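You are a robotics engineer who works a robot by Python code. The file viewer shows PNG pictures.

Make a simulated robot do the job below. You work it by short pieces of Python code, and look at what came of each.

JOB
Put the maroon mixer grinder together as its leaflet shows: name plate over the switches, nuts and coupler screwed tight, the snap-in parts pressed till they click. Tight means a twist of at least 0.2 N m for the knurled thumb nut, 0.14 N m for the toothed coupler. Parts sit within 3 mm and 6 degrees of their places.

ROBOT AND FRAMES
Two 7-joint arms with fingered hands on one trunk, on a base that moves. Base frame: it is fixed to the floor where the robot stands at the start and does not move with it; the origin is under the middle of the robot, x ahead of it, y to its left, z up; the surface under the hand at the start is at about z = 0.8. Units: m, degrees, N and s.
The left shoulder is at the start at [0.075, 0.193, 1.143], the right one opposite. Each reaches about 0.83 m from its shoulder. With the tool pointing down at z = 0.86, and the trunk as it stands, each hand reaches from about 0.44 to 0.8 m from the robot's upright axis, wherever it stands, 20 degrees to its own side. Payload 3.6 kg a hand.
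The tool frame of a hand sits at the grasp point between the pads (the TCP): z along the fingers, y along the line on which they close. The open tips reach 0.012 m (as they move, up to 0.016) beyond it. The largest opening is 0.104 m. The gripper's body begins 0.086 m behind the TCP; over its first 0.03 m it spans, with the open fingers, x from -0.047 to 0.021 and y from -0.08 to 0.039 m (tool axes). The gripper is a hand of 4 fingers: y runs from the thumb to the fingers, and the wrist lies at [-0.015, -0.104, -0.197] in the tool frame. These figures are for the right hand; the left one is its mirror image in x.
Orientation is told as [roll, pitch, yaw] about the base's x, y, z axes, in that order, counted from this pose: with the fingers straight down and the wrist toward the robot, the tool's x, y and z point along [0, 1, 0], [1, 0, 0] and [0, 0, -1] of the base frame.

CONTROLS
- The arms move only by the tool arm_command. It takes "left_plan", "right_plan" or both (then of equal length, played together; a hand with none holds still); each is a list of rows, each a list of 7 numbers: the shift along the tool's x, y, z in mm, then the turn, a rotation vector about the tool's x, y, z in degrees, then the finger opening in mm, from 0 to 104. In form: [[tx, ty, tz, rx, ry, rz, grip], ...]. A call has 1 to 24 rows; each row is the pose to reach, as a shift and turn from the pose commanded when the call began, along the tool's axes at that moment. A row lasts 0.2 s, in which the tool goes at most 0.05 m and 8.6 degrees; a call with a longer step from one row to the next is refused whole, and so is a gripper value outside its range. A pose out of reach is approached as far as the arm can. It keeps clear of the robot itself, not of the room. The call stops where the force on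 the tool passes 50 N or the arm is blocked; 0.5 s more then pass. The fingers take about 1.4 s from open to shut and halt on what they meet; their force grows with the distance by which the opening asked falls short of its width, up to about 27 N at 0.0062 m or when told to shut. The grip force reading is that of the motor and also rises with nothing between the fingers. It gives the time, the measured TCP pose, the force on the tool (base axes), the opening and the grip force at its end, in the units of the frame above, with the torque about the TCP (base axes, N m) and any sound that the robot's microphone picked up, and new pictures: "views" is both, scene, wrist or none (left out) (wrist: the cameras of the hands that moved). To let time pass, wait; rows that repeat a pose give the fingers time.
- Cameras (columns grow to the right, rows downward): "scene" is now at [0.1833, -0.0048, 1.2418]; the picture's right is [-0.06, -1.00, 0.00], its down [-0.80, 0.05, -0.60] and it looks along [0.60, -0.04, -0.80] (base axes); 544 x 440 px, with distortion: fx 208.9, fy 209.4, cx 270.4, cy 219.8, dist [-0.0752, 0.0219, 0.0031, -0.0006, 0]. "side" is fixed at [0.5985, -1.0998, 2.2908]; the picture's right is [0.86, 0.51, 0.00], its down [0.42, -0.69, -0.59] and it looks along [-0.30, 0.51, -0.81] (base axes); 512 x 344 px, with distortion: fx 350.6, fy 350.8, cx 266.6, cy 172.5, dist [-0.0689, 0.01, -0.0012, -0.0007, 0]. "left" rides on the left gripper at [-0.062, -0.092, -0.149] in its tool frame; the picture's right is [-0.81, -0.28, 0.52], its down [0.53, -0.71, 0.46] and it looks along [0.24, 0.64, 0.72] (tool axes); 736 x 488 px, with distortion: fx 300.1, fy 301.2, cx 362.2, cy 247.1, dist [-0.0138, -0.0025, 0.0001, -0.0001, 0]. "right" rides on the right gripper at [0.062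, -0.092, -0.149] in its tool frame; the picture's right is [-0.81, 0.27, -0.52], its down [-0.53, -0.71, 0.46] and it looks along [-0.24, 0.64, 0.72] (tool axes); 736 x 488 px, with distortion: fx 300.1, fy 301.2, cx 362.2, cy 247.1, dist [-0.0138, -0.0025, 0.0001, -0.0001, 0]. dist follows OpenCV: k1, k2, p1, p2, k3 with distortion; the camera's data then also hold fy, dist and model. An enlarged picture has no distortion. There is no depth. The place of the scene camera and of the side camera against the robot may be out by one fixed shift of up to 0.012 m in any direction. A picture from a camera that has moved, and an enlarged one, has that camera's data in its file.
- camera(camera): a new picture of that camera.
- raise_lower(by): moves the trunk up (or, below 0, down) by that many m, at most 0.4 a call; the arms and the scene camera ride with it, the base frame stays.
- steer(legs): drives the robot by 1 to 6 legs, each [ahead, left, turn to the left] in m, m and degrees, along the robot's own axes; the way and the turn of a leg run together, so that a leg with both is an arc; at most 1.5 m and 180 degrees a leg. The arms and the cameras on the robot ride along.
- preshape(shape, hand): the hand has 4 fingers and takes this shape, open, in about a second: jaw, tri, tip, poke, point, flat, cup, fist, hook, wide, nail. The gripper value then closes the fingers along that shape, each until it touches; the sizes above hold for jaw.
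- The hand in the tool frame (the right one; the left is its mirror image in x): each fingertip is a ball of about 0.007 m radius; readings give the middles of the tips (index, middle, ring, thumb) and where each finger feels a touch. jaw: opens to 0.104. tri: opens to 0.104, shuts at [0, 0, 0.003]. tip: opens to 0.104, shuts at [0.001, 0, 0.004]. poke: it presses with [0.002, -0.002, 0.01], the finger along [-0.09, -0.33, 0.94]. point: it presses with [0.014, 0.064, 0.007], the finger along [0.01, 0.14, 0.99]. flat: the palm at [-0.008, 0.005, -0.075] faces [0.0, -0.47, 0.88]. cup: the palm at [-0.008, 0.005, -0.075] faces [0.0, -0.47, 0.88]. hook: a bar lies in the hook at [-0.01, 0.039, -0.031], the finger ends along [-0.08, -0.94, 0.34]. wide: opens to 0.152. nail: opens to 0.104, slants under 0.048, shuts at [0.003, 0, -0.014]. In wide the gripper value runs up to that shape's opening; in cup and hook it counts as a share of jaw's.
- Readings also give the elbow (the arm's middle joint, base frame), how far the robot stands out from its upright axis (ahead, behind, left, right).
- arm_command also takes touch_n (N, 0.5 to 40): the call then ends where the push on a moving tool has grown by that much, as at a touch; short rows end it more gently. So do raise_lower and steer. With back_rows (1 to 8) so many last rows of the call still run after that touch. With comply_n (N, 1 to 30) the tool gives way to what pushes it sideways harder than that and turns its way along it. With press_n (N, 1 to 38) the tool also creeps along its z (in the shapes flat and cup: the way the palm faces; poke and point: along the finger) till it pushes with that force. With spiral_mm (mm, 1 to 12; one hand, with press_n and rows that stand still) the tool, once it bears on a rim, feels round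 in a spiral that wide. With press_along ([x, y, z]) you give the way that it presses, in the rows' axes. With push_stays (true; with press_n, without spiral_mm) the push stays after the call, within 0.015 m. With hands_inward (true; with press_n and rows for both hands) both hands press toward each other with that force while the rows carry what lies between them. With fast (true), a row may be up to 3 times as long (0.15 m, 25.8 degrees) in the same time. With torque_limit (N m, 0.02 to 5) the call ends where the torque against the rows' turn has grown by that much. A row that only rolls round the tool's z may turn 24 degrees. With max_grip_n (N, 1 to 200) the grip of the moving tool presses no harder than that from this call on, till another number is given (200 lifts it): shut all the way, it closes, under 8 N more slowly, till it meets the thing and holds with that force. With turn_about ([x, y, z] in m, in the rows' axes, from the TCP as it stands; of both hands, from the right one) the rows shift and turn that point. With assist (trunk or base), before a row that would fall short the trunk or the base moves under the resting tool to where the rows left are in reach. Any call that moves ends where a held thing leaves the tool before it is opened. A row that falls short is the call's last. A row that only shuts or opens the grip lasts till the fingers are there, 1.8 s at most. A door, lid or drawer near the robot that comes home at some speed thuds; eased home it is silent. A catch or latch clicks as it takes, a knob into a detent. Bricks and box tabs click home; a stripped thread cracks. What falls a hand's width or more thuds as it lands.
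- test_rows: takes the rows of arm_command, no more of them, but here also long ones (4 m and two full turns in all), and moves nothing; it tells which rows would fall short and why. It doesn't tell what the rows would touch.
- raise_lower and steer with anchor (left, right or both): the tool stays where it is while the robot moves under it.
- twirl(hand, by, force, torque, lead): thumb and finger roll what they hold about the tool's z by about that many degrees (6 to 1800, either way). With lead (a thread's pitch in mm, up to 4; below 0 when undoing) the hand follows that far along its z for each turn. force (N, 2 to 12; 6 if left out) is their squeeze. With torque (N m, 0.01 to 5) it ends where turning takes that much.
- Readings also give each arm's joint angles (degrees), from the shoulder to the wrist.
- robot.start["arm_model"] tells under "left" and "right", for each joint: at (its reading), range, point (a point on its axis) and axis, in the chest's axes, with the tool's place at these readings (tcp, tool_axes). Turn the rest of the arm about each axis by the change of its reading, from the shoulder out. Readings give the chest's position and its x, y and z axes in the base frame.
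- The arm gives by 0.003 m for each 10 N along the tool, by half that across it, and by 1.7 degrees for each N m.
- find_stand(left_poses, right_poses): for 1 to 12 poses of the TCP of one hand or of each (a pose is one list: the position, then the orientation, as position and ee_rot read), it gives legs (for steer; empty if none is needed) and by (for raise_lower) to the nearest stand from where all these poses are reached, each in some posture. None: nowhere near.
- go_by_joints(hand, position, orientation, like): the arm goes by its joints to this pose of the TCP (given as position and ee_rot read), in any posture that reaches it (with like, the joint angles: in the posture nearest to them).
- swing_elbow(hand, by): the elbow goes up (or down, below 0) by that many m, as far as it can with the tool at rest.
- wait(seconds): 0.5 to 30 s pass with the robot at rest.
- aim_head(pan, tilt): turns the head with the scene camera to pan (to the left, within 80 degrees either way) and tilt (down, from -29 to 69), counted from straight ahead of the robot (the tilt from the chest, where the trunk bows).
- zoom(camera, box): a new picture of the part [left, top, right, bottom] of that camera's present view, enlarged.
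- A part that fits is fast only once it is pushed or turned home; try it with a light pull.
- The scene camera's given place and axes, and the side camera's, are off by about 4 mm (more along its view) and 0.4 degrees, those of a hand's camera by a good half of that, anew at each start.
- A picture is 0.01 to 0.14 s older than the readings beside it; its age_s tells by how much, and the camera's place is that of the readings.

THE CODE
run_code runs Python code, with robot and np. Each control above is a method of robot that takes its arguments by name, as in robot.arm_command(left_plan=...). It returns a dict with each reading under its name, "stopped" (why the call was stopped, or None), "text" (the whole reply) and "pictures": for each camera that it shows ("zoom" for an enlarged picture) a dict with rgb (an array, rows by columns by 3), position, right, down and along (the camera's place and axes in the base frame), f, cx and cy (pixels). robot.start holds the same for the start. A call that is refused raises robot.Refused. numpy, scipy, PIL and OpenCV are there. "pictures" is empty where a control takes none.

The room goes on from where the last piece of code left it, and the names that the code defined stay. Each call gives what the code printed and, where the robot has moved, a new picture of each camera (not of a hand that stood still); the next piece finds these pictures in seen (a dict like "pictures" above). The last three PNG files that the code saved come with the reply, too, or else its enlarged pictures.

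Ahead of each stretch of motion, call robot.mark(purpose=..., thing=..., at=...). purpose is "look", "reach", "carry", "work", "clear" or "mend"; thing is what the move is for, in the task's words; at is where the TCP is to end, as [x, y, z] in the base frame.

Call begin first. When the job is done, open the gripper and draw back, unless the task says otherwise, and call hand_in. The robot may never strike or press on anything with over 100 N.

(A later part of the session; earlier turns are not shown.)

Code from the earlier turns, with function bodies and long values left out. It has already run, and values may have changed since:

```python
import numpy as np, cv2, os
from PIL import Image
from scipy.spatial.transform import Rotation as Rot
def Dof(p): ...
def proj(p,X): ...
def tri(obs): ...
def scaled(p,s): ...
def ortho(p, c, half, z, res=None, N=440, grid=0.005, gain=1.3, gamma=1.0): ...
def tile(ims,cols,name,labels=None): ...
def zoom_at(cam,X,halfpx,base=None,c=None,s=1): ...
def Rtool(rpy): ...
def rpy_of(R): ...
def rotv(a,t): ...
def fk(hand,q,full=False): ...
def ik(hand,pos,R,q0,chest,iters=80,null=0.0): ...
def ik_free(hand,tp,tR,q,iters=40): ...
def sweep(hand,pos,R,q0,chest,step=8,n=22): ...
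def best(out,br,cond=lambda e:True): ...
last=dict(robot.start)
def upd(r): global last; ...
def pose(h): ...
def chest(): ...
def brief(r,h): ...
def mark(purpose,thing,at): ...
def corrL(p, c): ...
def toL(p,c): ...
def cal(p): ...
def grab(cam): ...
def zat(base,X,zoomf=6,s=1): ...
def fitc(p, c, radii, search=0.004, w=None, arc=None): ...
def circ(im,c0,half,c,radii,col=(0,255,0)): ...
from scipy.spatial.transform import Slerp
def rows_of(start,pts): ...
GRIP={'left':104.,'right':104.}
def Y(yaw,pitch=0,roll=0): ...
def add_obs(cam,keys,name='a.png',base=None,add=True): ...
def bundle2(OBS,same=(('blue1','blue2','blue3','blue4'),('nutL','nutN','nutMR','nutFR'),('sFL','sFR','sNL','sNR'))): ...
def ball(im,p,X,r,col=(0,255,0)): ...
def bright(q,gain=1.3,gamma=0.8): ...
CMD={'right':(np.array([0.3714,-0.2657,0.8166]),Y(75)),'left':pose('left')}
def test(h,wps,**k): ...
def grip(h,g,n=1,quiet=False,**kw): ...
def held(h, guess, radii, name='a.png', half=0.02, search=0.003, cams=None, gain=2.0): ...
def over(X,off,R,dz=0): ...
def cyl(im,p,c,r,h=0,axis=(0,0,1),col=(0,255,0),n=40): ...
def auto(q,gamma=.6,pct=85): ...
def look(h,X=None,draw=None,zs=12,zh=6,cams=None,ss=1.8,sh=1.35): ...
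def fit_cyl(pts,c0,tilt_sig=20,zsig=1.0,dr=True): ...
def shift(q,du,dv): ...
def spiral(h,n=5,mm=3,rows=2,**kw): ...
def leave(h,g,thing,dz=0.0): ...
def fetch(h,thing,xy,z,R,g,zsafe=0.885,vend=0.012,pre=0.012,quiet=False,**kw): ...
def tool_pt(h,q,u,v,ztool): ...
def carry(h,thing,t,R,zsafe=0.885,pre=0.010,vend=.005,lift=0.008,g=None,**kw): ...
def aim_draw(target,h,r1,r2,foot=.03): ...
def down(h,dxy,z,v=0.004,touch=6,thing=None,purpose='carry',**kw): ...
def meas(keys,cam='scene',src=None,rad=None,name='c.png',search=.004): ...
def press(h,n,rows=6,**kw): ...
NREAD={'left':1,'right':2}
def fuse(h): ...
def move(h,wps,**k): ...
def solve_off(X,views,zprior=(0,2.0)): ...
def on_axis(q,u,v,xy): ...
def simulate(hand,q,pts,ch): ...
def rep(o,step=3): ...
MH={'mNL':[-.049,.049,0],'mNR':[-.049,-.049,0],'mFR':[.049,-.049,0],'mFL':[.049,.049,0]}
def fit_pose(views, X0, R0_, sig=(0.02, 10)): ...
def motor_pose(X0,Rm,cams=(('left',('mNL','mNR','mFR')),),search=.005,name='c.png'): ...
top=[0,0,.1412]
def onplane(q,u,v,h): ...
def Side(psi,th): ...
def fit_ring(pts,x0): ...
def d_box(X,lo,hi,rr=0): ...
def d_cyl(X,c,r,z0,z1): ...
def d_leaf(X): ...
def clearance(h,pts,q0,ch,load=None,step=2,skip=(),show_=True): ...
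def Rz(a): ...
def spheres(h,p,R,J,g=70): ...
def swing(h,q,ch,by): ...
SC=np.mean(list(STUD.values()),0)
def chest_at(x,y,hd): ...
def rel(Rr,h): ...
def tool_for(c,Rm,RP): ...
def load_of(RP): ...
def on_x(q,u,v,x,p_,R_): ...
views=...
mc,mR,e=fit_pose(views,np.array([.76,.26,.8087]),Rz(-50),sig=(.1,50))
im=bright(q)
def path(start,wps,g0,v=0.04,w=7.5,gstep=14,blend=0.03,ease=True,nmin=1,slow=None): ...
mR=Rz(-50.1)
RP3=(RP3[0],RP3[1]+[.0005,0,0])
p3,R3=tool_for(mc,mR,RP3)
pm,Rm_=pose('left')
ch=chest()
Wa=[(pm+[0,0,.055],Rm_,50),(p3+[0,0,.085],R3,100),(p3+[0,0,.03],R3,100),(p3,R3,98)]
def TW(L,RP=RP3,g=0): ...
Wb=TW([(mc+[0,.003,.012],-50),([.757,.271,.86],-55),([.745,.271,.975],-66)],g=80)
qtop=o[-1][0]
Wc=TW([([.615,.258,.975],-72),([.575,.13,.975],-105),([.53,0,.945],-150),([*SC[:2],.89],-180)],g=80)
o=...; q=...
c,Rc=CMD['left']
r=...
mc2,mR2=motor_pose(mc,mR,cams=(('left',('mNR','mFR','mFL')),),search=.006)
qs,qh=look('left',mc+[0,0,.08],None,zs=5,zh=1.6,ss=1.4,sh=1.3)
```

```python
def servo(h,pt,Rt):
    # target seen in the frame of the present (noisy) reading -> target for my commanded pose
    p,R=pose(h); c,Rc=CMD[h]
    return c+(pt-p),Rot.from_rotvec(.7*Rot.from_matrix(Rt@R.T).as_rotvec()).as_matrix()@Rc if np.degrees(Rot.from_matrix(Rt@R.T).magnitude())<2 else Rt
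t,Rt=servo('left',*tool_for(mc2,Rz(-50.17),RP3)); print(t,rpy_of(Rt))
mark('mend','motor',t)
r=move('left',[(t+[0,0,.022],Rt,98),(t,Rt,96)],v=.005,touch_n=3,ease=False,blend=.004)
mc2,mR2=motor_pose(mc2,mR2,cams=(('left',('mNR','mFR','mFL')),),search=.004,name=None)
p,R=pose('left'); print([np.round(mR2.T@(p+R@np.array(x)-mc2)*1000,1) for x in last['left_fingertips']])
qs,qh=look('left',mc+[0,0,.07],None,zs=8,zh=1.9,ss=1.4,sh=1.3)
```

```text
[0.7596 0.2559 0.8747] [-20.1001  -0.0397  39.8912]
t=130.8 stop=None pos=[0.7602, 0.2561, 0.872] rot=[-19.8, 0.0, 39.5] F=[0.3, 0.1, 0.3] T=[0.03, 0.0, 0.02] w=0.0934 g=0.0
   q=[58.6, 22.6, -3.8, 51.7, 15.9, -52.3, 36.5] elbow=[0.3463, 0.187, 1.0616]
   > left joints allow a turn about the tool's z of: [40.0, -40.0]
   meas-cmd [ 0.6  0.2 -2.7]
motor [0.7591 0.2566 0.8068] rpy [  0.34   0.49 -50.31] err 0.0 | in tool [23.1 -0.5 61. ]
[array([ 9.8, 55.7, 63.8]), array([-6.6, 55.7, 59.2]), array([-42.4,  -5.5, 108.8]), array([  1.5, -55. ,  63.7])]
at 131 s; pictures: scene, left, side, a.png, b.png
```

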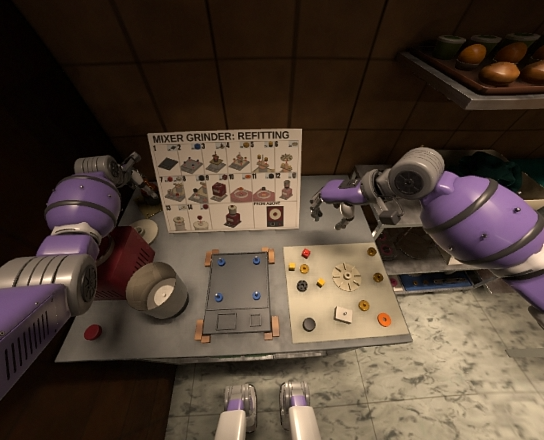

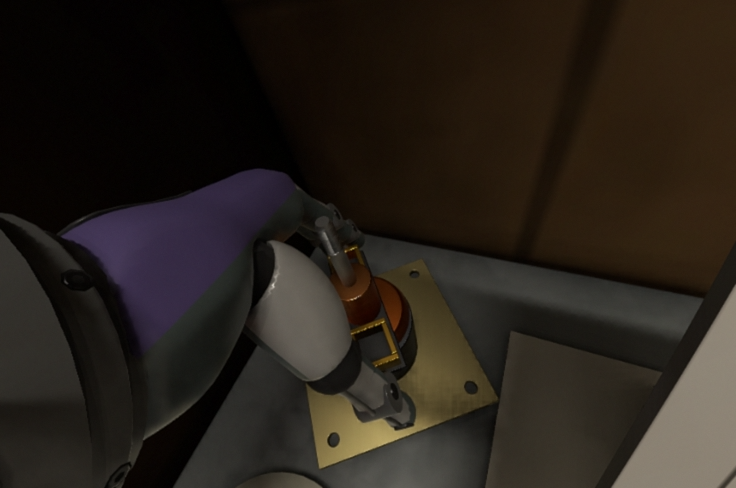

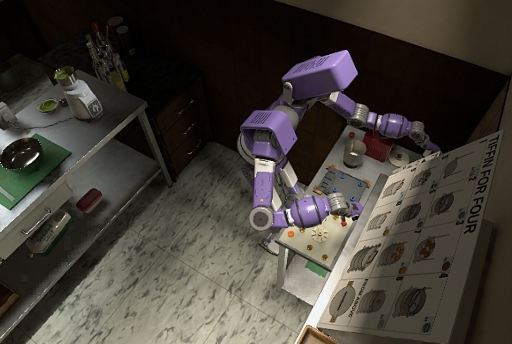

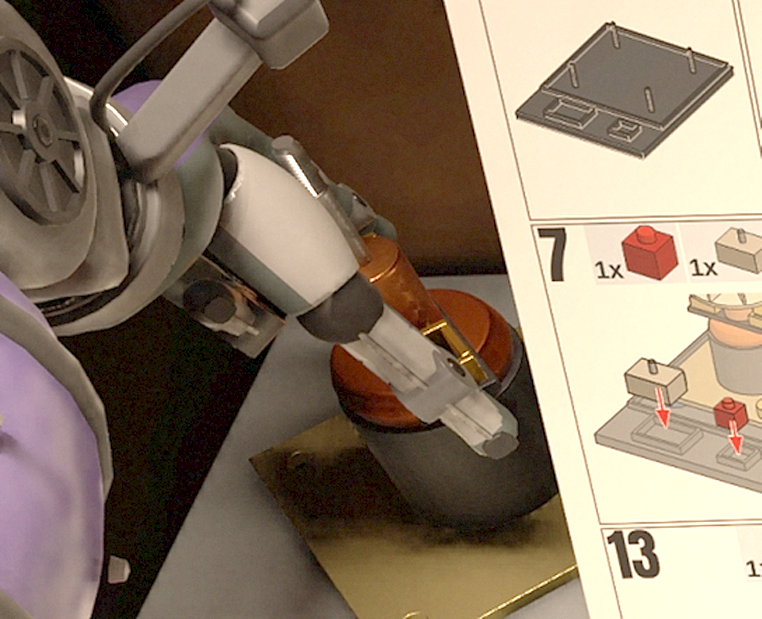

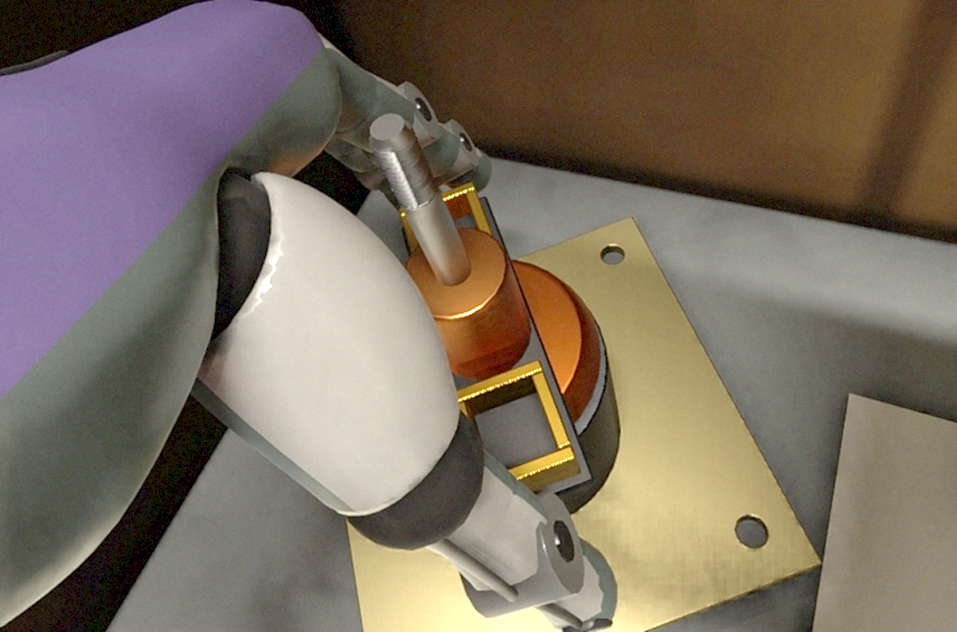

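```python
c,Rc=CMD['left']; t=c+mR2@[-.001,0,-.0015]
r=move('left',[(t,Rc,90)],ease=False,quiet=True)
r=grip('left',0,max_grip_n=200,n=6)
def in_motor(mc_,mR_):
    p,R=pose('left'); print('   tips in motor',[np.round(mR_.T@(p+R@np.array(last['left_fingertips'][i])-mc_)*1000,1) for i in(0,1,3)])
HK=(('left',('mNR','mFR','mFL')),)
mc2,mR2=motor_pose(mc2,mR2,cams=HK,search=.004,name=None); in_motor(mc2,mR2)
mark('carry','motor',CMD['left'][0]+[0,0,.01])
c,Rc=CMD['left']
r=move('left',[(c+[0,0,.011],Rc,0)],v=.002,ease=False,hold=3)
mc3,mR3=motor_pose(mc2+[0,0,.005],mR2,cams=HK,search=.005); in_motor(mc3,mR3)
qs,qh=look('left',mc+[0,0,.07],None,zs=8,zh=1.9,ss=1.2,sh=1.2)
```

```text
t=133.6 stop=None pos=[0.7594, 0.2568, 0.8684] rot=[-19.9, 0.4, 39.7] F=[1.3, 1.8, -0.1] T=[-0.19, 0.12, -0.06] w=0.0781 g=27.7
   q=[58.7, 22.7, -3.7, 50.9, 16.4, -52.1, 36.0] elbow=[0.3468, 0.1883, 1.061]
   > left_touch: [[-0.0096, 0.0441, 0.0046], [0.0082, 0.0446, -0.0013], -, [-0.0005, -0.0398, 0.0017]]
   > left joints allow a turn about the tool's z of: [40.0, -40.0]
   tips [[-0.0083, 0.0484, 0.0036], [0.0094, 0.0449, 0.0043], [0.0247, -0.0053, -0.0648], [0.0, -0.0443, 0.0035]]
motor [0.7596 0.2553 0.8067] rpy [  0.56   0.87 -50.2 ] err 0.0 | in tool [19.8 -0.4 58.5]
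   tips in motor [array([ 6.9, 49.8, 60.5]), array([-9.4, 46.2, 53.6]), array([ -1.1, -42.9,  59.2])]
t=136.5 stop=None pos=[0.7595, 0.2553, 0.8804] rot=[-19.9, 0.4, 39.7] F=[0.1, 0.1, -12.8] T=[-0.06, -0.01, 0.0] w=0.0767 g=27.5
   q=[58.3, 23.1, -3.4, 53.8, 16.2, -54.5, 36.7] elbow=[0.3437, 0.19, 1.0613]
   > left_touch: [[-0.0083, 0.0438, 0.0049], [0.0076, 0.0432, -0.0035], -, [0.001, -0.0399, 0.0021]]
   > left joints allow a turn about the tool's z of: [50.0, -40.0]
   meas-cmd [ 0.4 -1.3 -2.1]
motor [0.7563 0.2541 0.8164] rpy [ -9.75 -19.34 -49.85] err 0.01 | in tool [22.8 -2.8 59.8]
   tips in motor [array([30.8, 41.3, 63.9]), array([13.8, 36.8, 62.1]), array([ 21.4, -51.1,  49.6])]
at 136 s; pictures: scene, left, side, c.png, a.png, b.png
```

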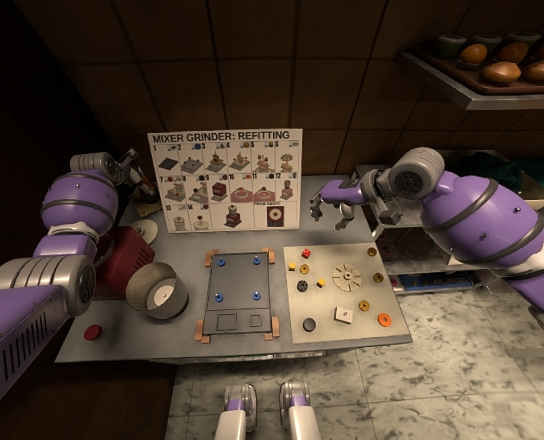

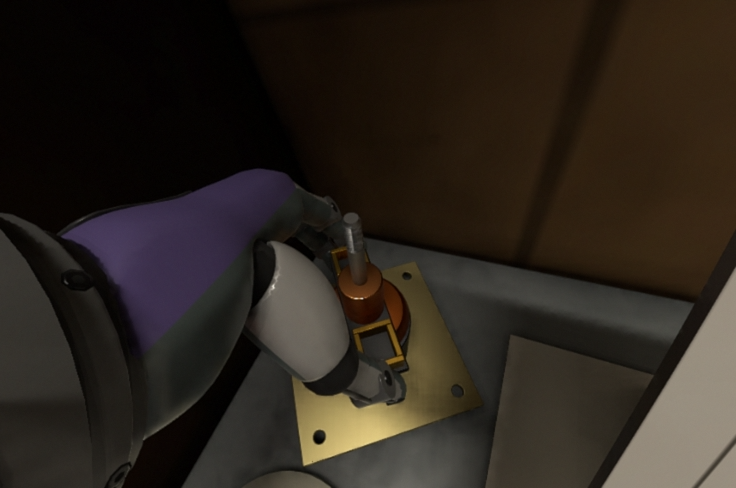

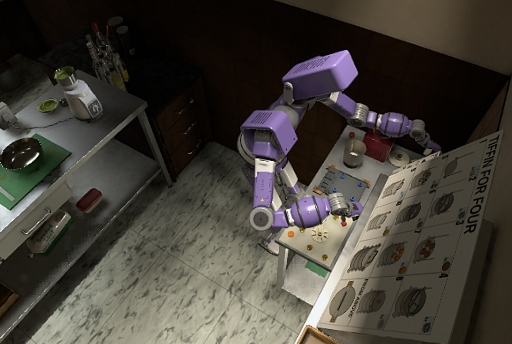

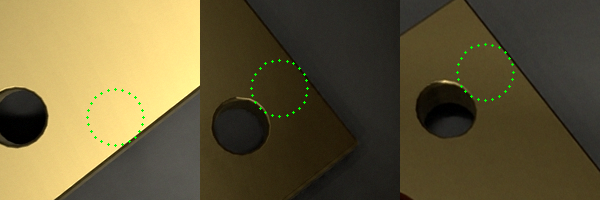

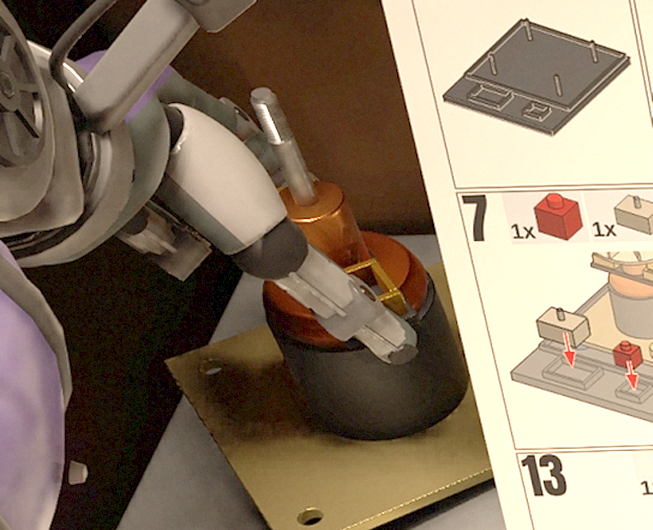

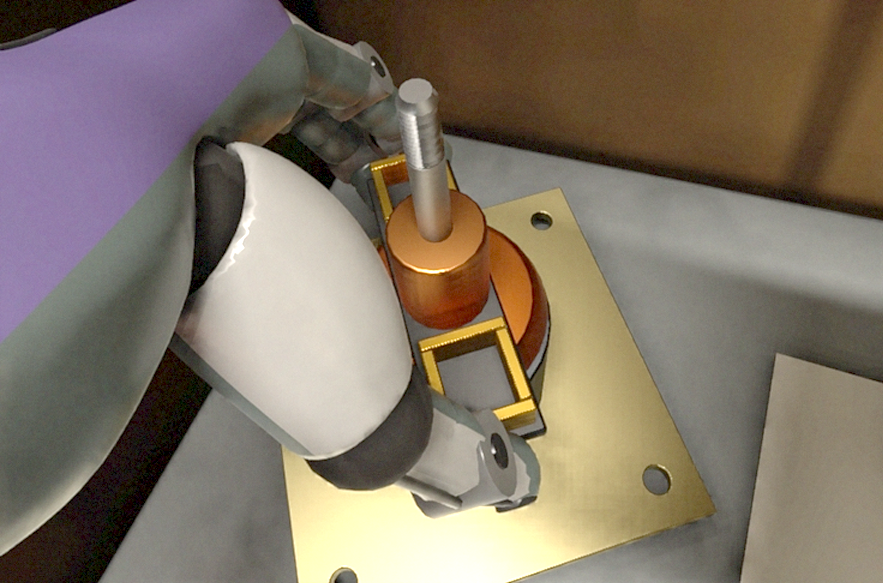

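```python
views=[(qh,541,220,MH['mFL']),(qh,657,479,MH['mFR']),(qh,343,581,MH['mNR']),(qh,418,91,top),(qs,211,367,MH['mNL']),(qs,310,516,MH['mNR']),(qs,262,96,top)]
mc3,mR3,e=fit_pose(views,mc2,mR2,sig=(.1,50)); print(mc3,Rot.from_matrix(mR3).as_euler('xyz',degrees=True),e); in_motor(mc3,mR3)
for sx,sy in((-1,-1),(-1,1),(1,1),(1,-1)): print(mc3+mR3@[sx*.062,sy*.062,-.004])
def motor_pose(X0,Rm,cams=HK,search=.004,name='c.png',tops=('left',)):
    for it in range(2):
        views=[]; ims=[]
        for cam,keys in cams:
            b=grab(cam)
            for k in list(keys)+(['top'] if cam in tops else []):
                m=top if k=='top' else MH[k]; rr=[.0029] if k=='top' else [.0042]
                g=X0+Rm@m; q=zat(b,g)
                if q is None: continue
                q=cal(q); X=fitc(q,g,rr,search*(1.5 if k=='top' else 1)); views.append((q,*proj(q,X)[0],m)); ims.append(circ(ortho(q,g,.015,g[2],N=200,grid=0,gain=2),g,.015,X,rr))
        X0,Rm,e=fit_pose(views,X0,Rm)
    if name: tile(ims,len(ims),name)
    p,R=pose('left')
    print('motor',X0,'rpy',np.round(Rot.from_matrix(Rm).as_euler('xyz',degrees=True),2),'err',e,'| in tool',np.round(R.T@(X0-p)*1000,1),np.round(Rot.from_matrix(Rm.T@R@RP3[0].T).as_euler('xyz',degrees=True),1))
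    return X0,Rm
mc3,mR3=motor_pose(mc3,mR3); in_motor(mc3,mR3)
```

```text
[0.7579 0.2642 0.816 ] [  2.6438   7.4096 -50.9929] 0.77
   tips in motor [array([ 8.1, 47.1, 63. ]), array([-6.6, 41.7, 54.6]), array([  0.9, -46.6,  64.6])]
[0.6706 0.2738 0.8172]
[0.7673 0.3512 0.8229]
[0.8447 0.2556 0.8069]
[0.748  0.1782 0.8012]
motor [0.7571 0.2637 0.8175] rpy [  2.48   7.41 -50.95] err 0.06 | in tool [28.9  4.  56.4] [-3.  -7.3  1. ]
   tips in motor [array([ 8.4, 47.7, 61.6]), array([-6.2, 42.4, 53.2]), array([  1.1, -46. ,  63. ])]
at 136 s; pictures: c.png
```

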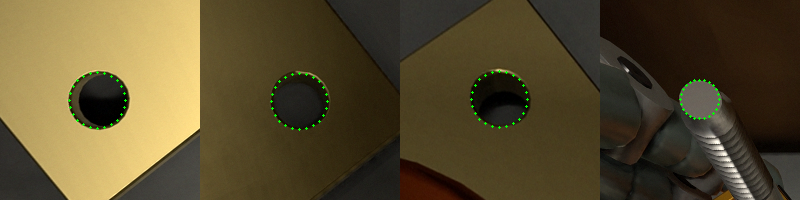

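```python
def part_move(c_now,R_now,c_new,R_new,h='left'):
    # hand command that takes the held part from its seen pose to a new pose
    p,R=pose(h); c,Rc=CMD[h]; D=R_new@R_now.T
    return c+(np.array(c_new)+D@(p-c_now)-p),D@Rc
t,Rt=part_move(mc3,mR3,[.757,.265,.824],Rz(-53)); print(t,rpy_of(Rt))
mark('carry','motor',t)
r=move('left',[(t,Rt,0)],v=.002,w=1.3,ease=2,hold=3)
mc4,mR4=motor_pose(np.array([.757,.266,.824]),Rz(-53)@Rot.from_euler('y',2,degrees=True).as_matrix(),search=.006); in_motor(mc4,mR4)
```

```text
[0.7559 0.266  0.8896] [-27.3276   2.5572  37.7187]
t=139.2 stop=None pos=[0.7539, 0.2651, 0.8872] rot=[-27.2, 3.0, 37.8] F=[0.7, -0.1, -12.5] T=[-0.08, 0.0, -0.01] w=0.076 g=26.8
   q=[57.9, 25.9, -0.7, 52.3, 28.6, -53.3, 30.1] elbow=[0.3383, 0.2032, 1.0658]
   > left_touch: [[-0.0068, 0.0431, 0.005], [0.008, 0.0435, -0.0033], -, [0.001, -0.0399, 0.0023]]
   > left joints allow a turn about the tool's z of: [40.0, -50.0]
   meas-cmd [-2.  -0.9 -2.4]
motor [0.7559 0.2722 0.8263] rpy [  6.42   4.81 -52.15] err 4.43 | in tool [31.5  9.1 51.8] [ -9.6 -11.9   1.7]
   tips in motor [array([ 8.9, 47.2, 55. ]), array([-6.9, 41.3, 46. ]), array([ -0.9, -42.4,  64.4])]
at 139 s; pictures: scene, left, side, c.png
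```

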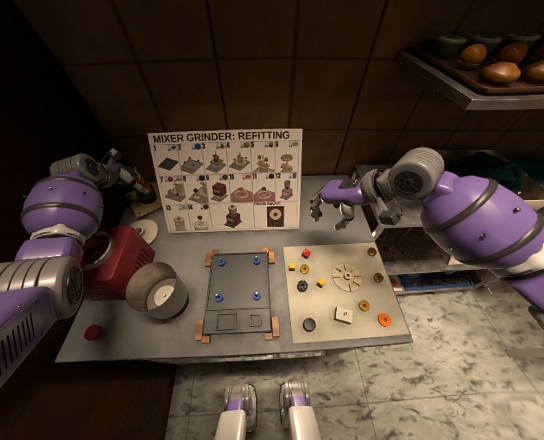

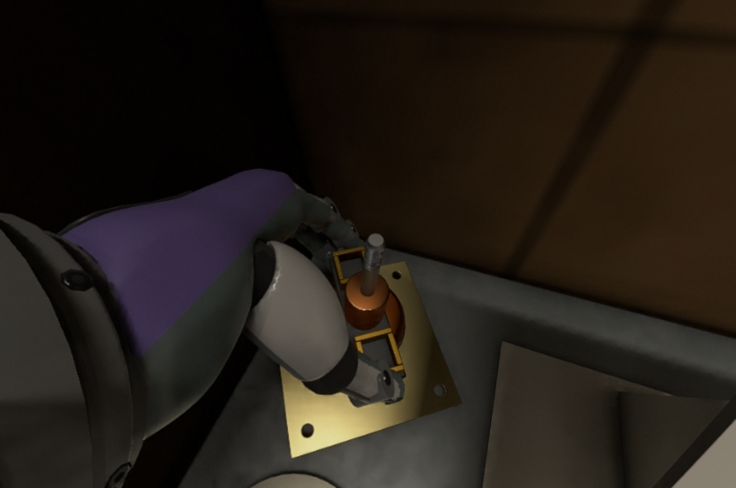

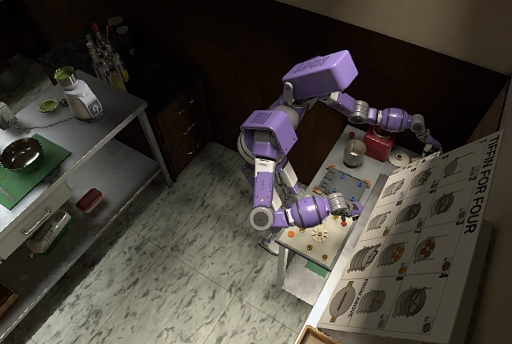

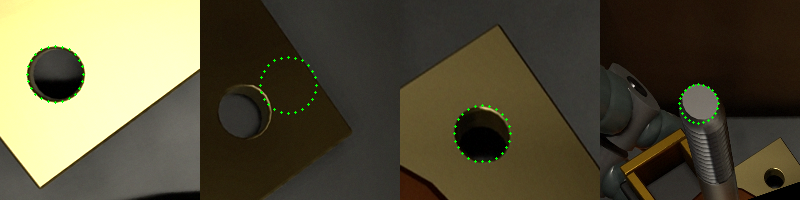

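```python
b=cal(grab('left'))
mc4,mR4,e=fit_pose([(b,307,430,MH['mNR']),(b,440,391,MH['mFR']),(b,396,275,MH['mFL']),(b,375,241,top)],mc3,mR3,sig=(.1,50))
mc4,mR4=motor_pose(mc4,mR4,search=.003); in_motor(mc4,mR4)
for sx,sy in((-1,-1),(-1,1),(1,1),(1,-1)): print(mc4+mR4@[sx*.062,sy*.062,-.004])
qs,qh=look('left',mc4+[0,0,.065],None,zs=8,zh=2.6,ss=1.4,sh=1.3)
```

```text
motor [0.7563 0.275  0.8217] rpy [  6.24   6.15 -52.69] err 0.31 | in tool [35.4 11.4 54.9] [ -9.5 -13.2   2.4]
   tips in motor [array([ 8.6, 45.6, 60.3]), array([-6.9, 39.6, 50.9]), array([ -0.3, -44.1,  69.3])]
[0.6696 0.2879 0.8177]
[0.7685 0.3614 0.831 ]
[0.8432 0.2634 0.8178]
[0.7443 0.1898 0.8044]
at 139 s; pictures: c.png, a.png, b.png
```

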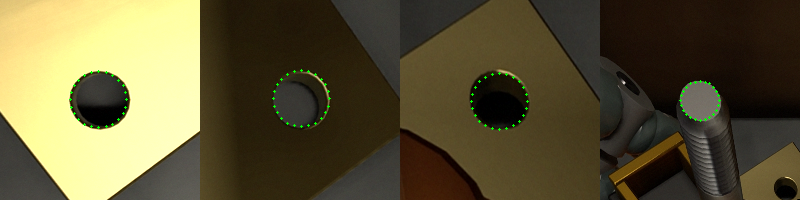

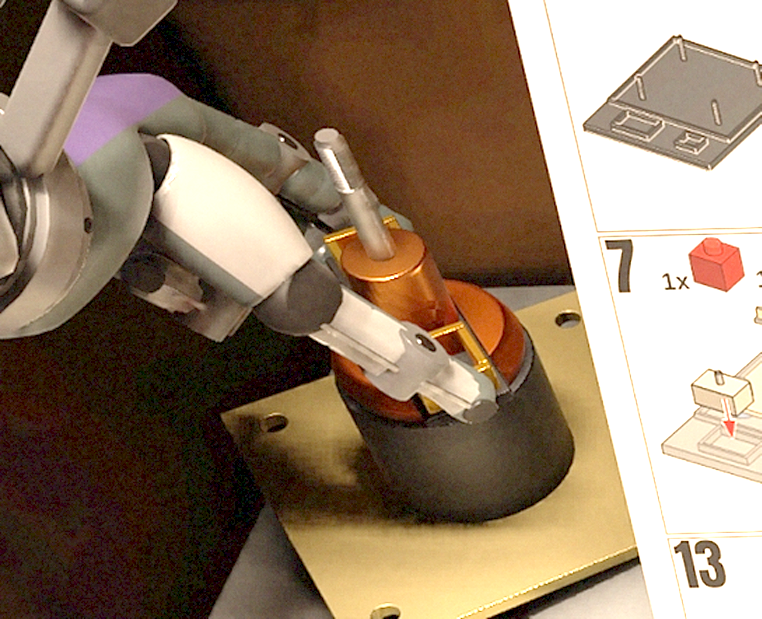

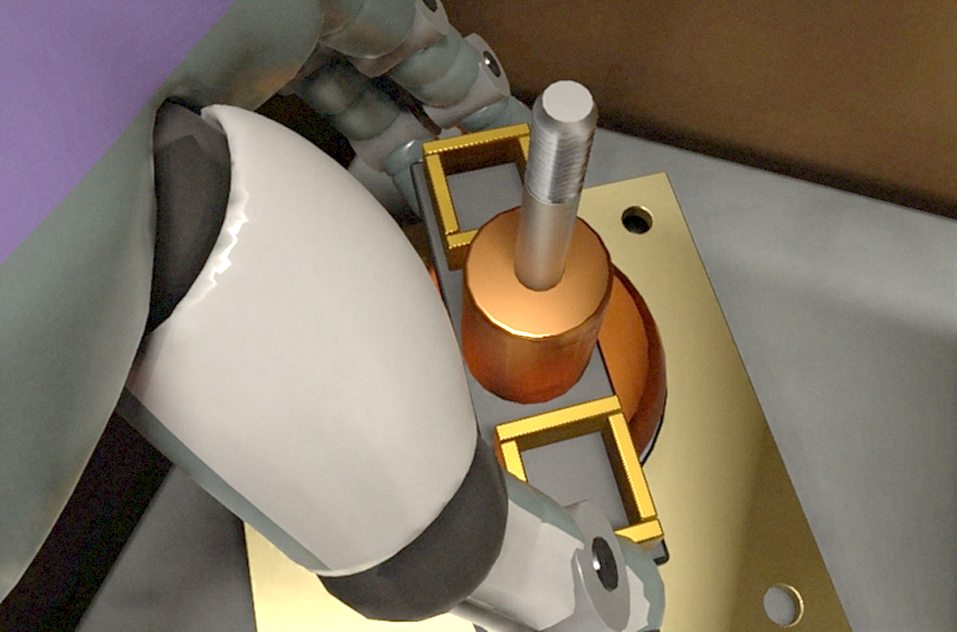

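```python
c,Rc=CMD['left']; mark('mend','motor',c-[0,0,.016])
r=move('left',[(c+[.001,0,-.017],Rc,0)],v=.003,ease=False)
r=grip('left',100)
b=cal(grab('left'))
mc,mR=motor_pose(np.array([.757,.267,.8083]),Rz(-52.5),search=.007); in_motor(mc,mR)
```

```text
t=140.7 stop=None pos=[0.7566, 0.265, 0.8745] rot=[-27.5, 3.4, 37.7] F=[0.3, 3.0, -1.6] T=[-0.36, 0.28, 0.0] w=0.0742 g=27.4
   q=[59.2, 25.3, -0.8, 47.5, 29.6, -50.5, 28.0] elbow=[0.3435, 0.1993, 1.0677]
   > left_touch: [[-0.0081, 0.0429, 0.0044], [0.0088, 0.0427, -0.0033], -, [-0.0021, -0.0387, 0.0007]]
   > left joints allow a turn about the tool's z of: [30.0, -40.0]
   meas-cmd [-0.3 -1.   1.9]
t=144.3 stop=None pos=[0.7558, 0.2635, 0.8763] rot=[-27.4, 2.9, 38.0] F=[-0.1, 0.5, 0.2] T=[-0.03, 0.03, 0.01] w=0.0963 g=0.0
   q=[58.2, 25.2, -0.7, 49.4, 28.7, -50.8, 29.2] elbow=[0.3397, 0.2014, 1.0656]
   > left joints allow a turn about the tool's z of: [30.0, -50.0]
   tips [[-0.0091, 0.057, 0.0034], [0.009, 0.0578, 0.0037], [0.0253, -0.007, -0.0557], [0.0002, -0.058, 0.0015]]
motor [0.7552 0.264  0.8076] rpy [  0.02  -0.   -52.57] err 0.06 | in tool [32.3  3.3 60.6] [-2.9 -7.4  1. ]
   tips in motor [array([ 9.8, 57.3, 66.9]), array([-6.1, 57.5, 58.3]), array([  1.9, -57.7,  70.2])]
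at 144 s; pictures: scene, left, side, c.png
```

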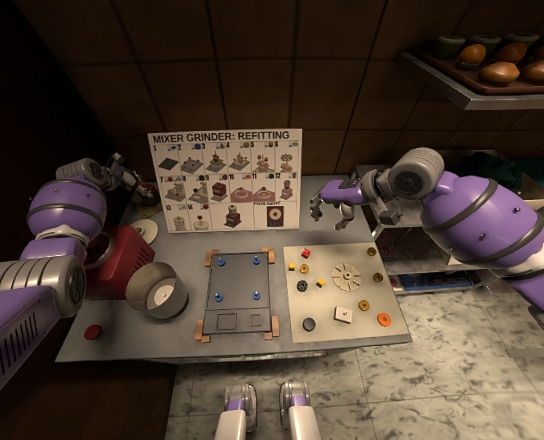

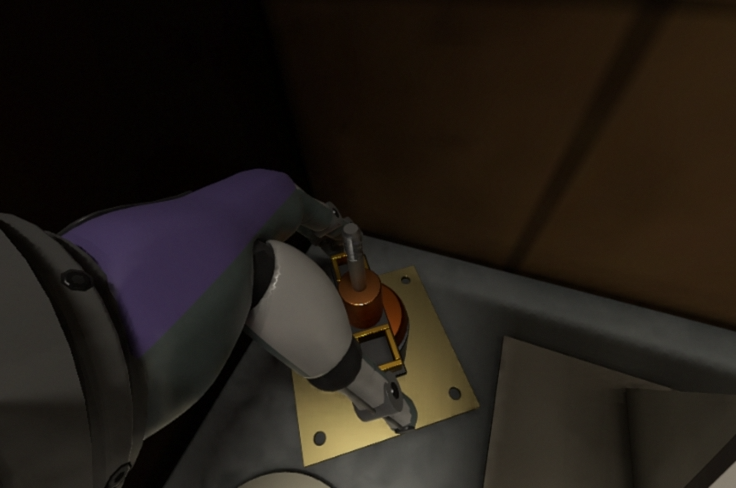

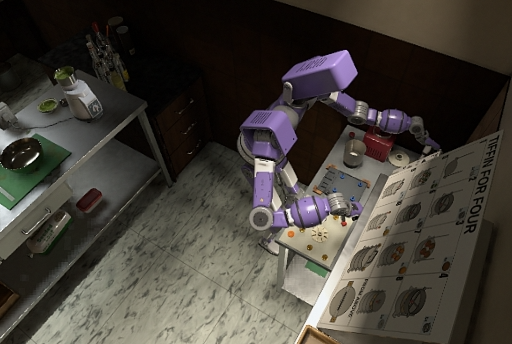

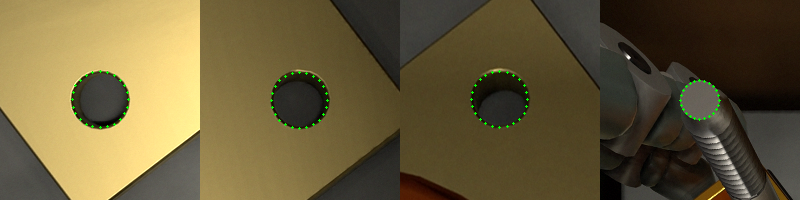

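```python
import inspect, time
mc,mR=motor_pose(mc,mR); in_motor(mc,mR)
p,R=pose('left'); print(p,rpy_of(R),CMD['left'][0],rpy_of(CMD['left'][1]))
print(np.round(mR.T@R,3), mR.T@(p-mc))
qs=look('left',mc+[0,0,.06],zs=7,zh=2.2)
print(last['left_fingertips'])
```

```text
motor [0.7551 0.264  0.8076] rpy [  0.02  -0.   -52.58] err 0.06 | in tool [32.3  3.2 60.6] [-2.9 -7.4  1. ]
   tips in motor [array([ 9.8, 57.3, 66.9]), array([-6.1, 57.5, 58.3]), array([  1.9, -57.7,  70.2])]
[0.7558 0.2635 0.8763] [-27.4   2.9  38. ] [0.7569 0.266  0.8726] [-27.3276   2.5572  37.7187]
[[-0.888 -0.01   0.461]
 [-0.032  0.999 -0.041]
 [-0.46  -0.051 -0.887]] [0.0008 0.0003 0.0687]
[[-0.0091, 0.057, 0.0034], [0.009, 0.0578, 0.0037], [0.0253, -0.007, -0.0557], [0.0002, -0.058, 0.0015]]
at 144 s; pictures: c.png, a.png, b.png
```

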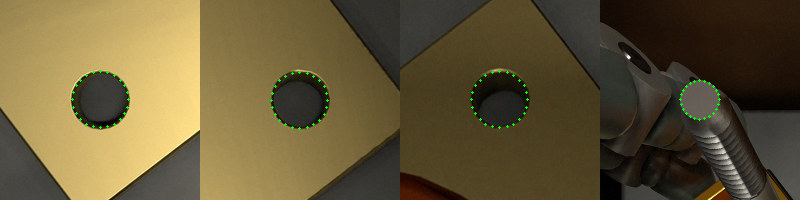

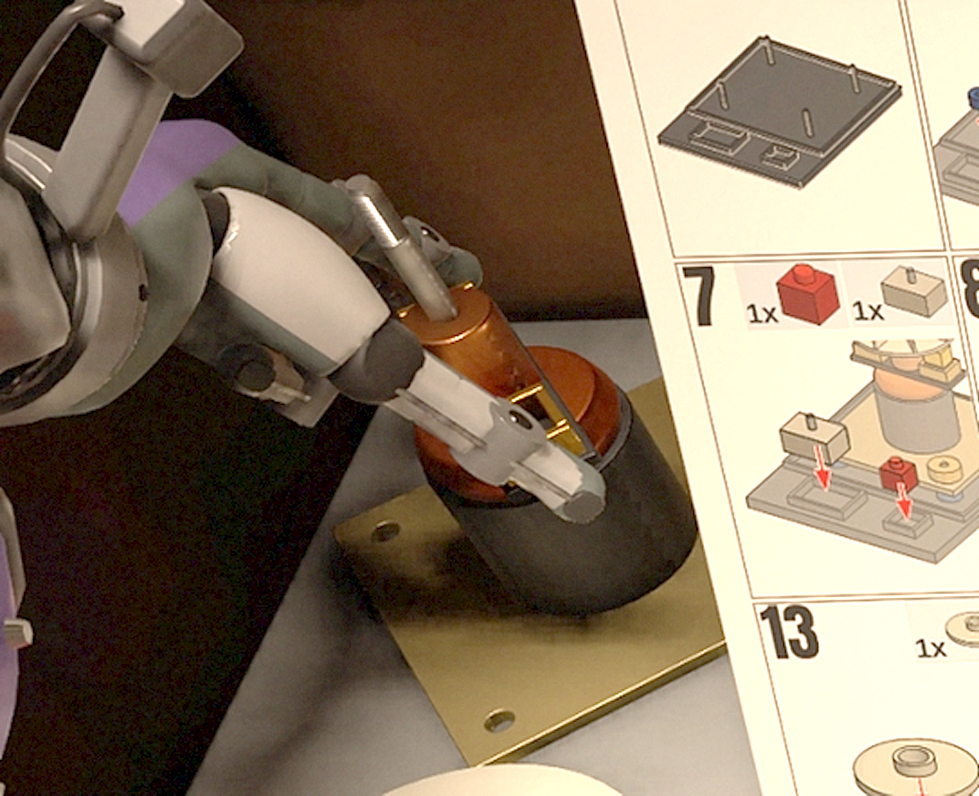

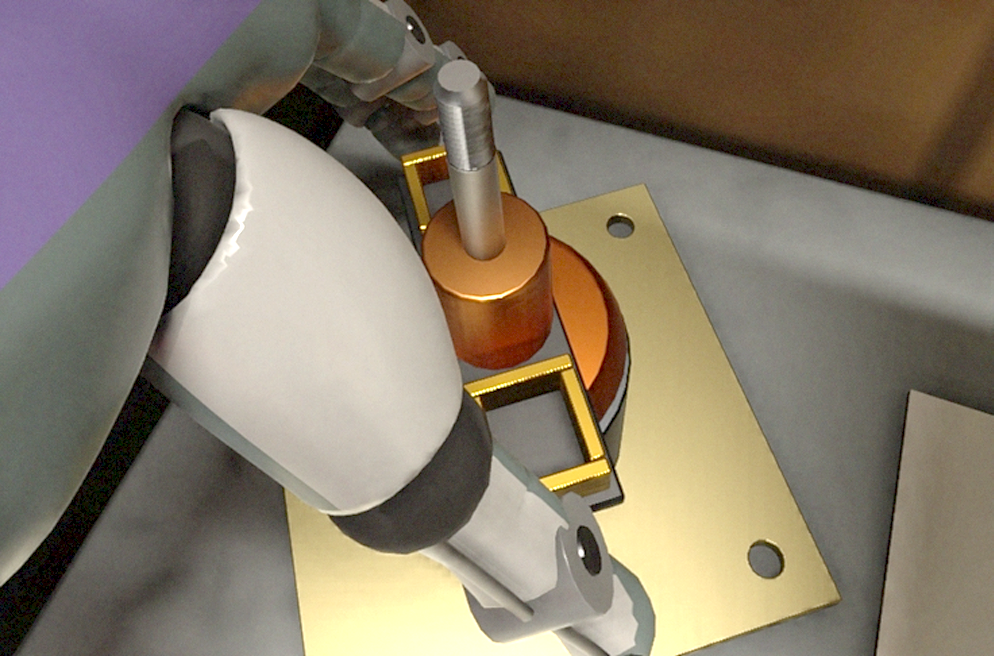

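```python
Rr=Rot.from_euler('x',5,degrees=True).as_matrix()@Side(0,25)
RP4=(Rr,np.array([.0035,0,.0525]))
for n,t in (('index',(-.009,.047,.0035)),('middle',(.009,.047,.0037)),('thumb',(0,-.047,.002))):
    X=RP4[1]+Rr@np.array(t); k=(0.0635-X[2])/(-Rr[2,2]); print(n,np.round(X*1000,1),'at lip',np.round((X-k*Rr[:,2])*1000,1))
print('shaft top in tool',np.round(Rr.T@(np.array([0,0,.141])-RP4[1])*1000,1))
pt,Rt=tool_for(mc,mR,RP4); print(pt,rpy_of(Rt))
L=[((0.757,0.271,0.86),-55),((0.745,0.271,0.985),-66),((0.615,0.258,0.985),-72),((0.575,0.13,0.98),-105),((0.53,0,0.945),-150),((SC[0],SC[1],0.89),-180),((SC[0],SC[1],0.833),-180)]
pts=path(pose('left'),[(pt,Rt,100)],100,v=.01)+path((pt,Rt),TW(L,RP4,80),80,v=.03,w=6,ease=4)
q0=np.array(last['left_joints']) if 'left_joints' in last else None
print([k for k in last.keys() if k.startswith('left')])
```

```text
index [13.1 46.8 57.2] at lip [10.2 46.2 63.5]
middle [-3.1 47.4 49.5] at lip [-9.7 46.2 63.5]
thumb [  4.3 -46.7  46.6] at lip [ -3.6 -48.1  63.5]
shaft top in tool [-34.1   7.7 -81.4]
[0.7573 0.2612 0.8601] [-25.      -5.0191  37.4244]
['left_position', 'left_ee_rot', 'left_wrist_force', 'left_ft_torque', 'left_width', 'left_grip_force', 'left_shape', 'left_fingertips', 'left_joint angles', 'left_elbow', 'left_mean force', "left joints allow a turn about the tool's z of", 'left_touch']
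at 144 s; pictures: none, as the robot has not moved
```

```python
q0=np.array(last['left_joint angles']); print(q0, chest())
o=clearance('left',pts,q0,chest(),load_of(RP4),step=2)
```

```text
[ 58.2  25.2  -0.7  49.4  28.7 -50.8  29.2] (array([ 0.1164, -0.1255,  1.2677]), array([[ 0.9517,  0.0001,  0.307 ],
       [-0.0001,  1.    , -0.0001],
       [-0.307 ,  0.    ,  0.9517]]))
0 [0.756 0.263 0.873] [ 57  25  -1  50  28 -49  30] e0 m48 elb [0.34 0.2  1.06] wall/load 19
2 [0.757 0.261 0.862] [ 54  24  -2  53  24 -44  31] e0 m47 elb [0.33 0.19 1.05] wall/load 16
4 [0.757 0.262 0.864] [ 53  24  -2  54  23 -43  31] e0 m47 elb [0.32 0.19 1.05] wall/load 15
6 [0.758 0.265 0.893] [ 54  26  -2  58  25 -48  30] e0 m49 elb [0.32 0.2  1.05] wall/load 11
8 [0.756 0.268 0.947] [ 56  29  -1  64  30 -57  27] e0 m52 elb [0.33 0.22 1.06] wall/load 10
10 [0.75  0.268 1.005] [ 59  33  -1  69  36 -65  23] e0 m50 elb [0.33 0.23 1.08] wall/load 12
12 [0.72  0.265 1.037] [ 56  36   1  78  41 -72  22] e0 m43 elb [0.31 0.25 1.08] wall/wrist 15
14 [0.662 0.259 1.038] [ 44  40   8  93  46 -76  24] e0 m39 elb [0.27 0.27 1.06] wall/fore 13
16 [0.615 0.242 1.037] [ 35  41  14 103  52 -79  24] e0 m36 elb [0.23 0.28 1.05] wall/fore 14
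18 [0.598 0.2   1.035] [ 34  41  12 106  59 -80  17] e0 m35 elb [0.23 0.28 1.05] wall/fore 25
20 [0.583 0.154 1.034] [ 35  40   9 108  65 -82  11] e0 m33 elb [0.23 0.27 1.04] housing/load 33
22 [0.569 0.114 1.029] [ 37  39   5 107  71 -84   5] e0 m31 elb [0.24 0.26 1.04] housing/load 34
24 [0.557 0.08  1.02 ] [ 40  37   0 106  75 -87  -3] e0 m28 elb [0.25 0.26 1.04] housing/load 39
26 [0.545 0.047 1.011] [ 43  35  -5 103  79 -90 -10] e0 m25 elb [0.27 0.24 1.04] jar/load 46
28 [0.532 0.014 1.001] [ 46  32 -11 100  81 -93 -17] e0 m22 elb [0.29 0.23 1.04] jar/load 45
30 [ 0.509 -0.015  0.986] [ 47  29 -16  99  83 -97 -23] e0 m18 elb [0.3  0.21 1.03] jar/load 44
32 [ 0.475 -0.039  0.964] [ 46  27 -21 100  84 -99 -30] e0 m16 elb [0.29 0.2  1.02] jar/load 47
34 [ 0.446 -0.06   0.94 ] [  46   24  -27   98   84 -102  -37] e0 m13 elb [0.29 0.18 1.02] jar/load 54
36 [ 0.44  -0.065  0.9  ] [ 43  24 -28  95  81 -99 -42] e0 m16 elb [0.28 0.18 1.01] jar/fore 53
38 [ 0.44  -0.065  0.886] [ 42  23 -29  93  80 -98 -45] e0 m17 elb [0.28 0.18 1.01] jar/fore 45
  min: wall/load@7 9, back/load@6 23, leaf/load@11 13, housing/fore@3 23, jar/load@30 44, table/ringf@3 71, trunk/@38 154 | margin 13 err 0.0
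at 144 s; pictures: none, as the robot has not moved
```

```python
ps,Rs=servo('left',pt,Rt)
print(ps,CMD['left'][0])
mark('mend','motor',pt)
r=move('left',[(pt+(ps-pt)*np.array([.5,.5,0]),Rt,98)],v=.008,w=4,touch_n=8)
mc,mR=motor_pose(mc,mR); in_motor(mc,mR)
p,R=pose('left'); print(np.round(mR.T@(p-mc)*1000,1))
qs=look('left',mc+[0,0,.06],zs=7,zh=2.2)
```

```text
[0.7584 0.2636 0.8564] [0.7569 0.266  0.8726]
t=145.6 stop=None pos=[0.7578, 0.2618, 0.8566] rot=[-24.9, -4.8, 37.4] F=[0.0, -0.7, -0.9] T=[0.02, 0.0, 0.0] w=0.093 g=0.1
   q=[53.7, 23.8, -1.7, 52.6, 22.9, -42.5, 30.8] elbow=[0.3252, 0.1938, 1.0492]
   > left joints allow a turn about the tool's z of: [20.0, -50.0]
   meas-cmd [-0.  -0.6 -3.5]
motor [0.7559 0.2655 0.8071] rpy [ -0.01   0.05 -52.56] err 0.08 | in tool [24.5 -3.4 43.1] [ 4.8 -4.9 -0.4]
   tips in motor [array([13.6, 55.2, 54.4]), array([-2.1, 56.5, 46.8]), array([  5.4, -56.7,  42.9])]
[ 4.1 -0.7 49.5]
at 146 s; pictures: scene, left, side, c.png, a.png, b.png
```

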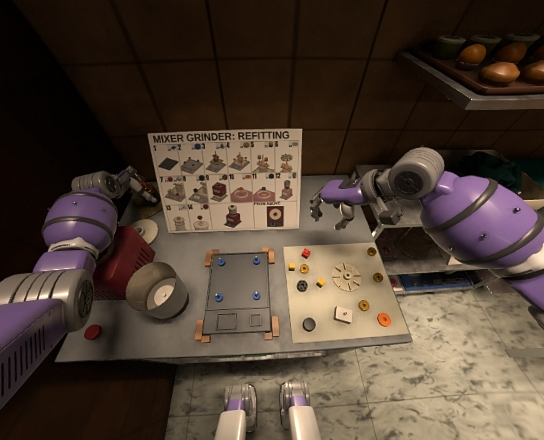

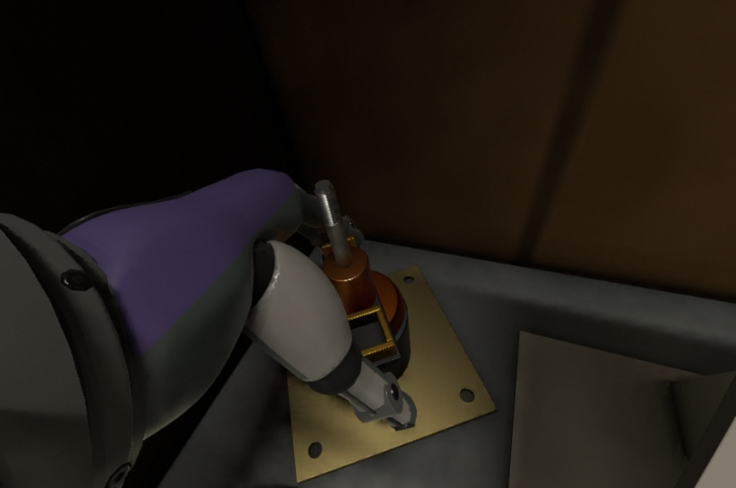

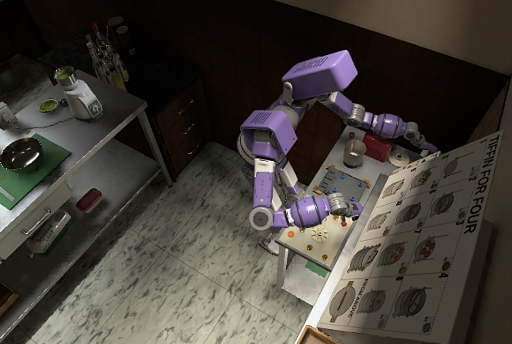

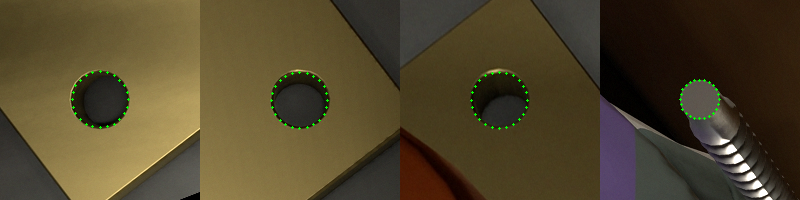

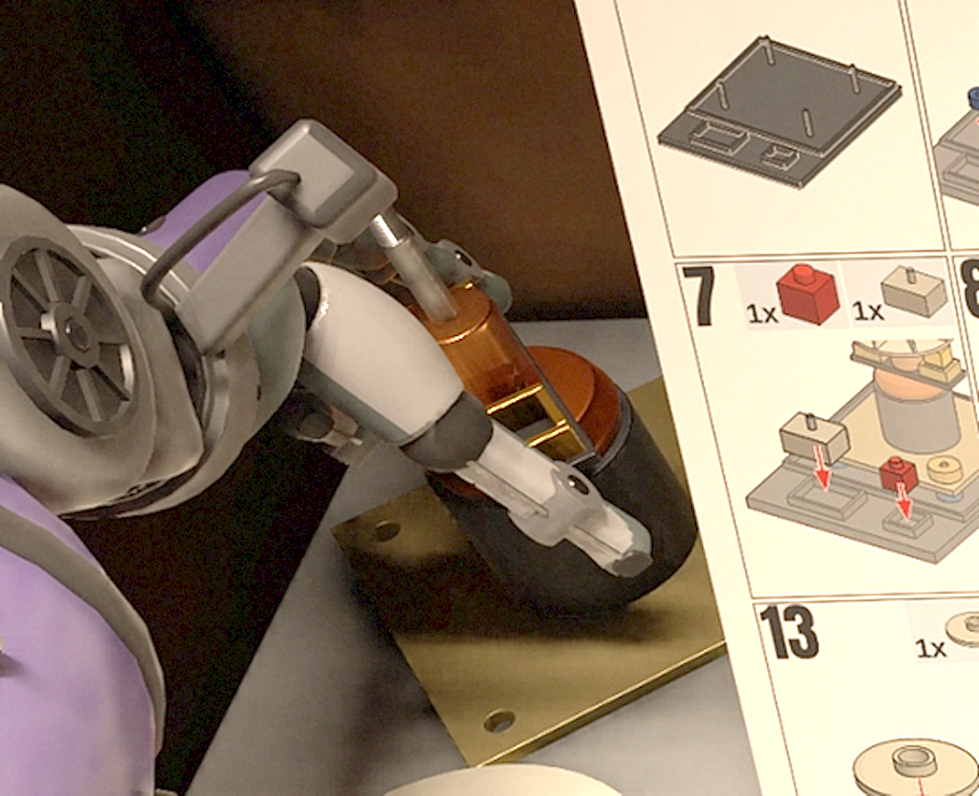

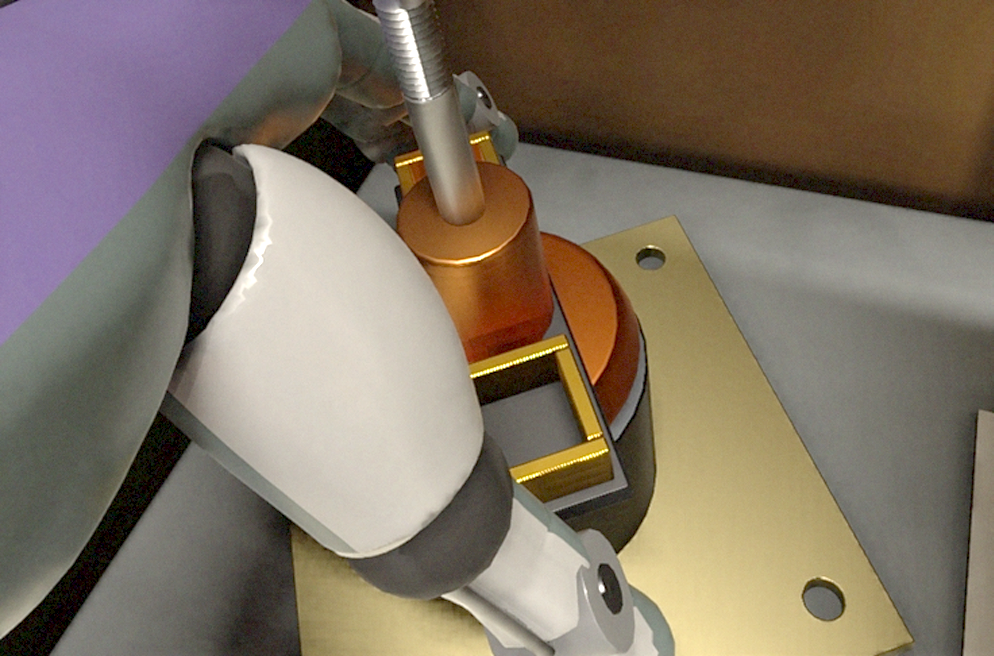

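```python
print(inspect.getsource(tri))
p,R=pose('left')
for n,a,b in (('pin',(577,485),(608,588)),('ball',(448,422),(432,515)),('idxpin',(465,257),(483,95))):
    X=tri((qs[0],*a),(qs[1],*b))
    X=X[0] if isinstance(X,tuple) else X
    print(n,'motor',np.round(mR.T@(X-mc)*1000,1),'tool',np.round(R.T@(X-p)*1000,1))
print(last['left_fingertips'],last['left_touch'])
```

```text
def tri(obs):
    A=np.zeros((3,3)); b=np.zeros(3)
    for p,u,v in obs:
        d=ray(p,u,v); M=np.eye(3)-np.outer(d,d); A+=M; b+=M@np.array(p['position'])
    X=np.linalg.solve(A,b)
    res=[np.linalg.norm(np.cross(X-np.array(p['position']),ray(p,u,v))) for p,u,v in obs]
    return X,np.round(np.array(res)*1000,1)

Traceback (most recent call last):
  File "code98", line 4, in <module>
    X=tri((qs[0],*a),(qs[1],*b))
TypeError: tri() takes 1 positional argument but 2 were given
at 146 s; pictures: none, as the robot has not moved
```

```python
for n,a,b in (('pin',(577,485),(608,588)),('ball',(448,422),(432,515)),('idxpin',(465,257),(483,95))):
    X,res=tri([(qs[0],*a),(qs[1],*b)])
    print(n,'motor',np.round(mR.T@(X-mc)*1000,1),'tool',np.round(R.T@(X-p)*1000,1),res)
print(last['left_fingertips'],last['left_touch'])
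X=mc+mR@np.array([0,-.045,.065])
q2=look('left',X,zs=14,zh=5)
```

```text
pin motor [  4.2 -55.9  68. ] tool [ -9.9 -53.4 -20.8] [0.4 0.4]
ball motor [-14.  -53.2 101.7] tool [ -7.4 -47.9 -58.7] [0.9 0.9]
idxpin motor [14.2 63.1 65.4] tool [-13.5  64.9  -5.2] [0.5 0.5]
[[-0.0087, 0.0561, 0.0039], [0.0088, 0.0568, 0.0042], [0.0253, -0.007, -0.0557], [-0.0004, -0.0563, 0.0023]] [[-0.0081, 0.0429, 0.0044], [0.0088, 0.0427, -0.0033], None, [-0.0021, -0.0387, 0.0007]]
at 146 s; pictures: a.png, b.png
```

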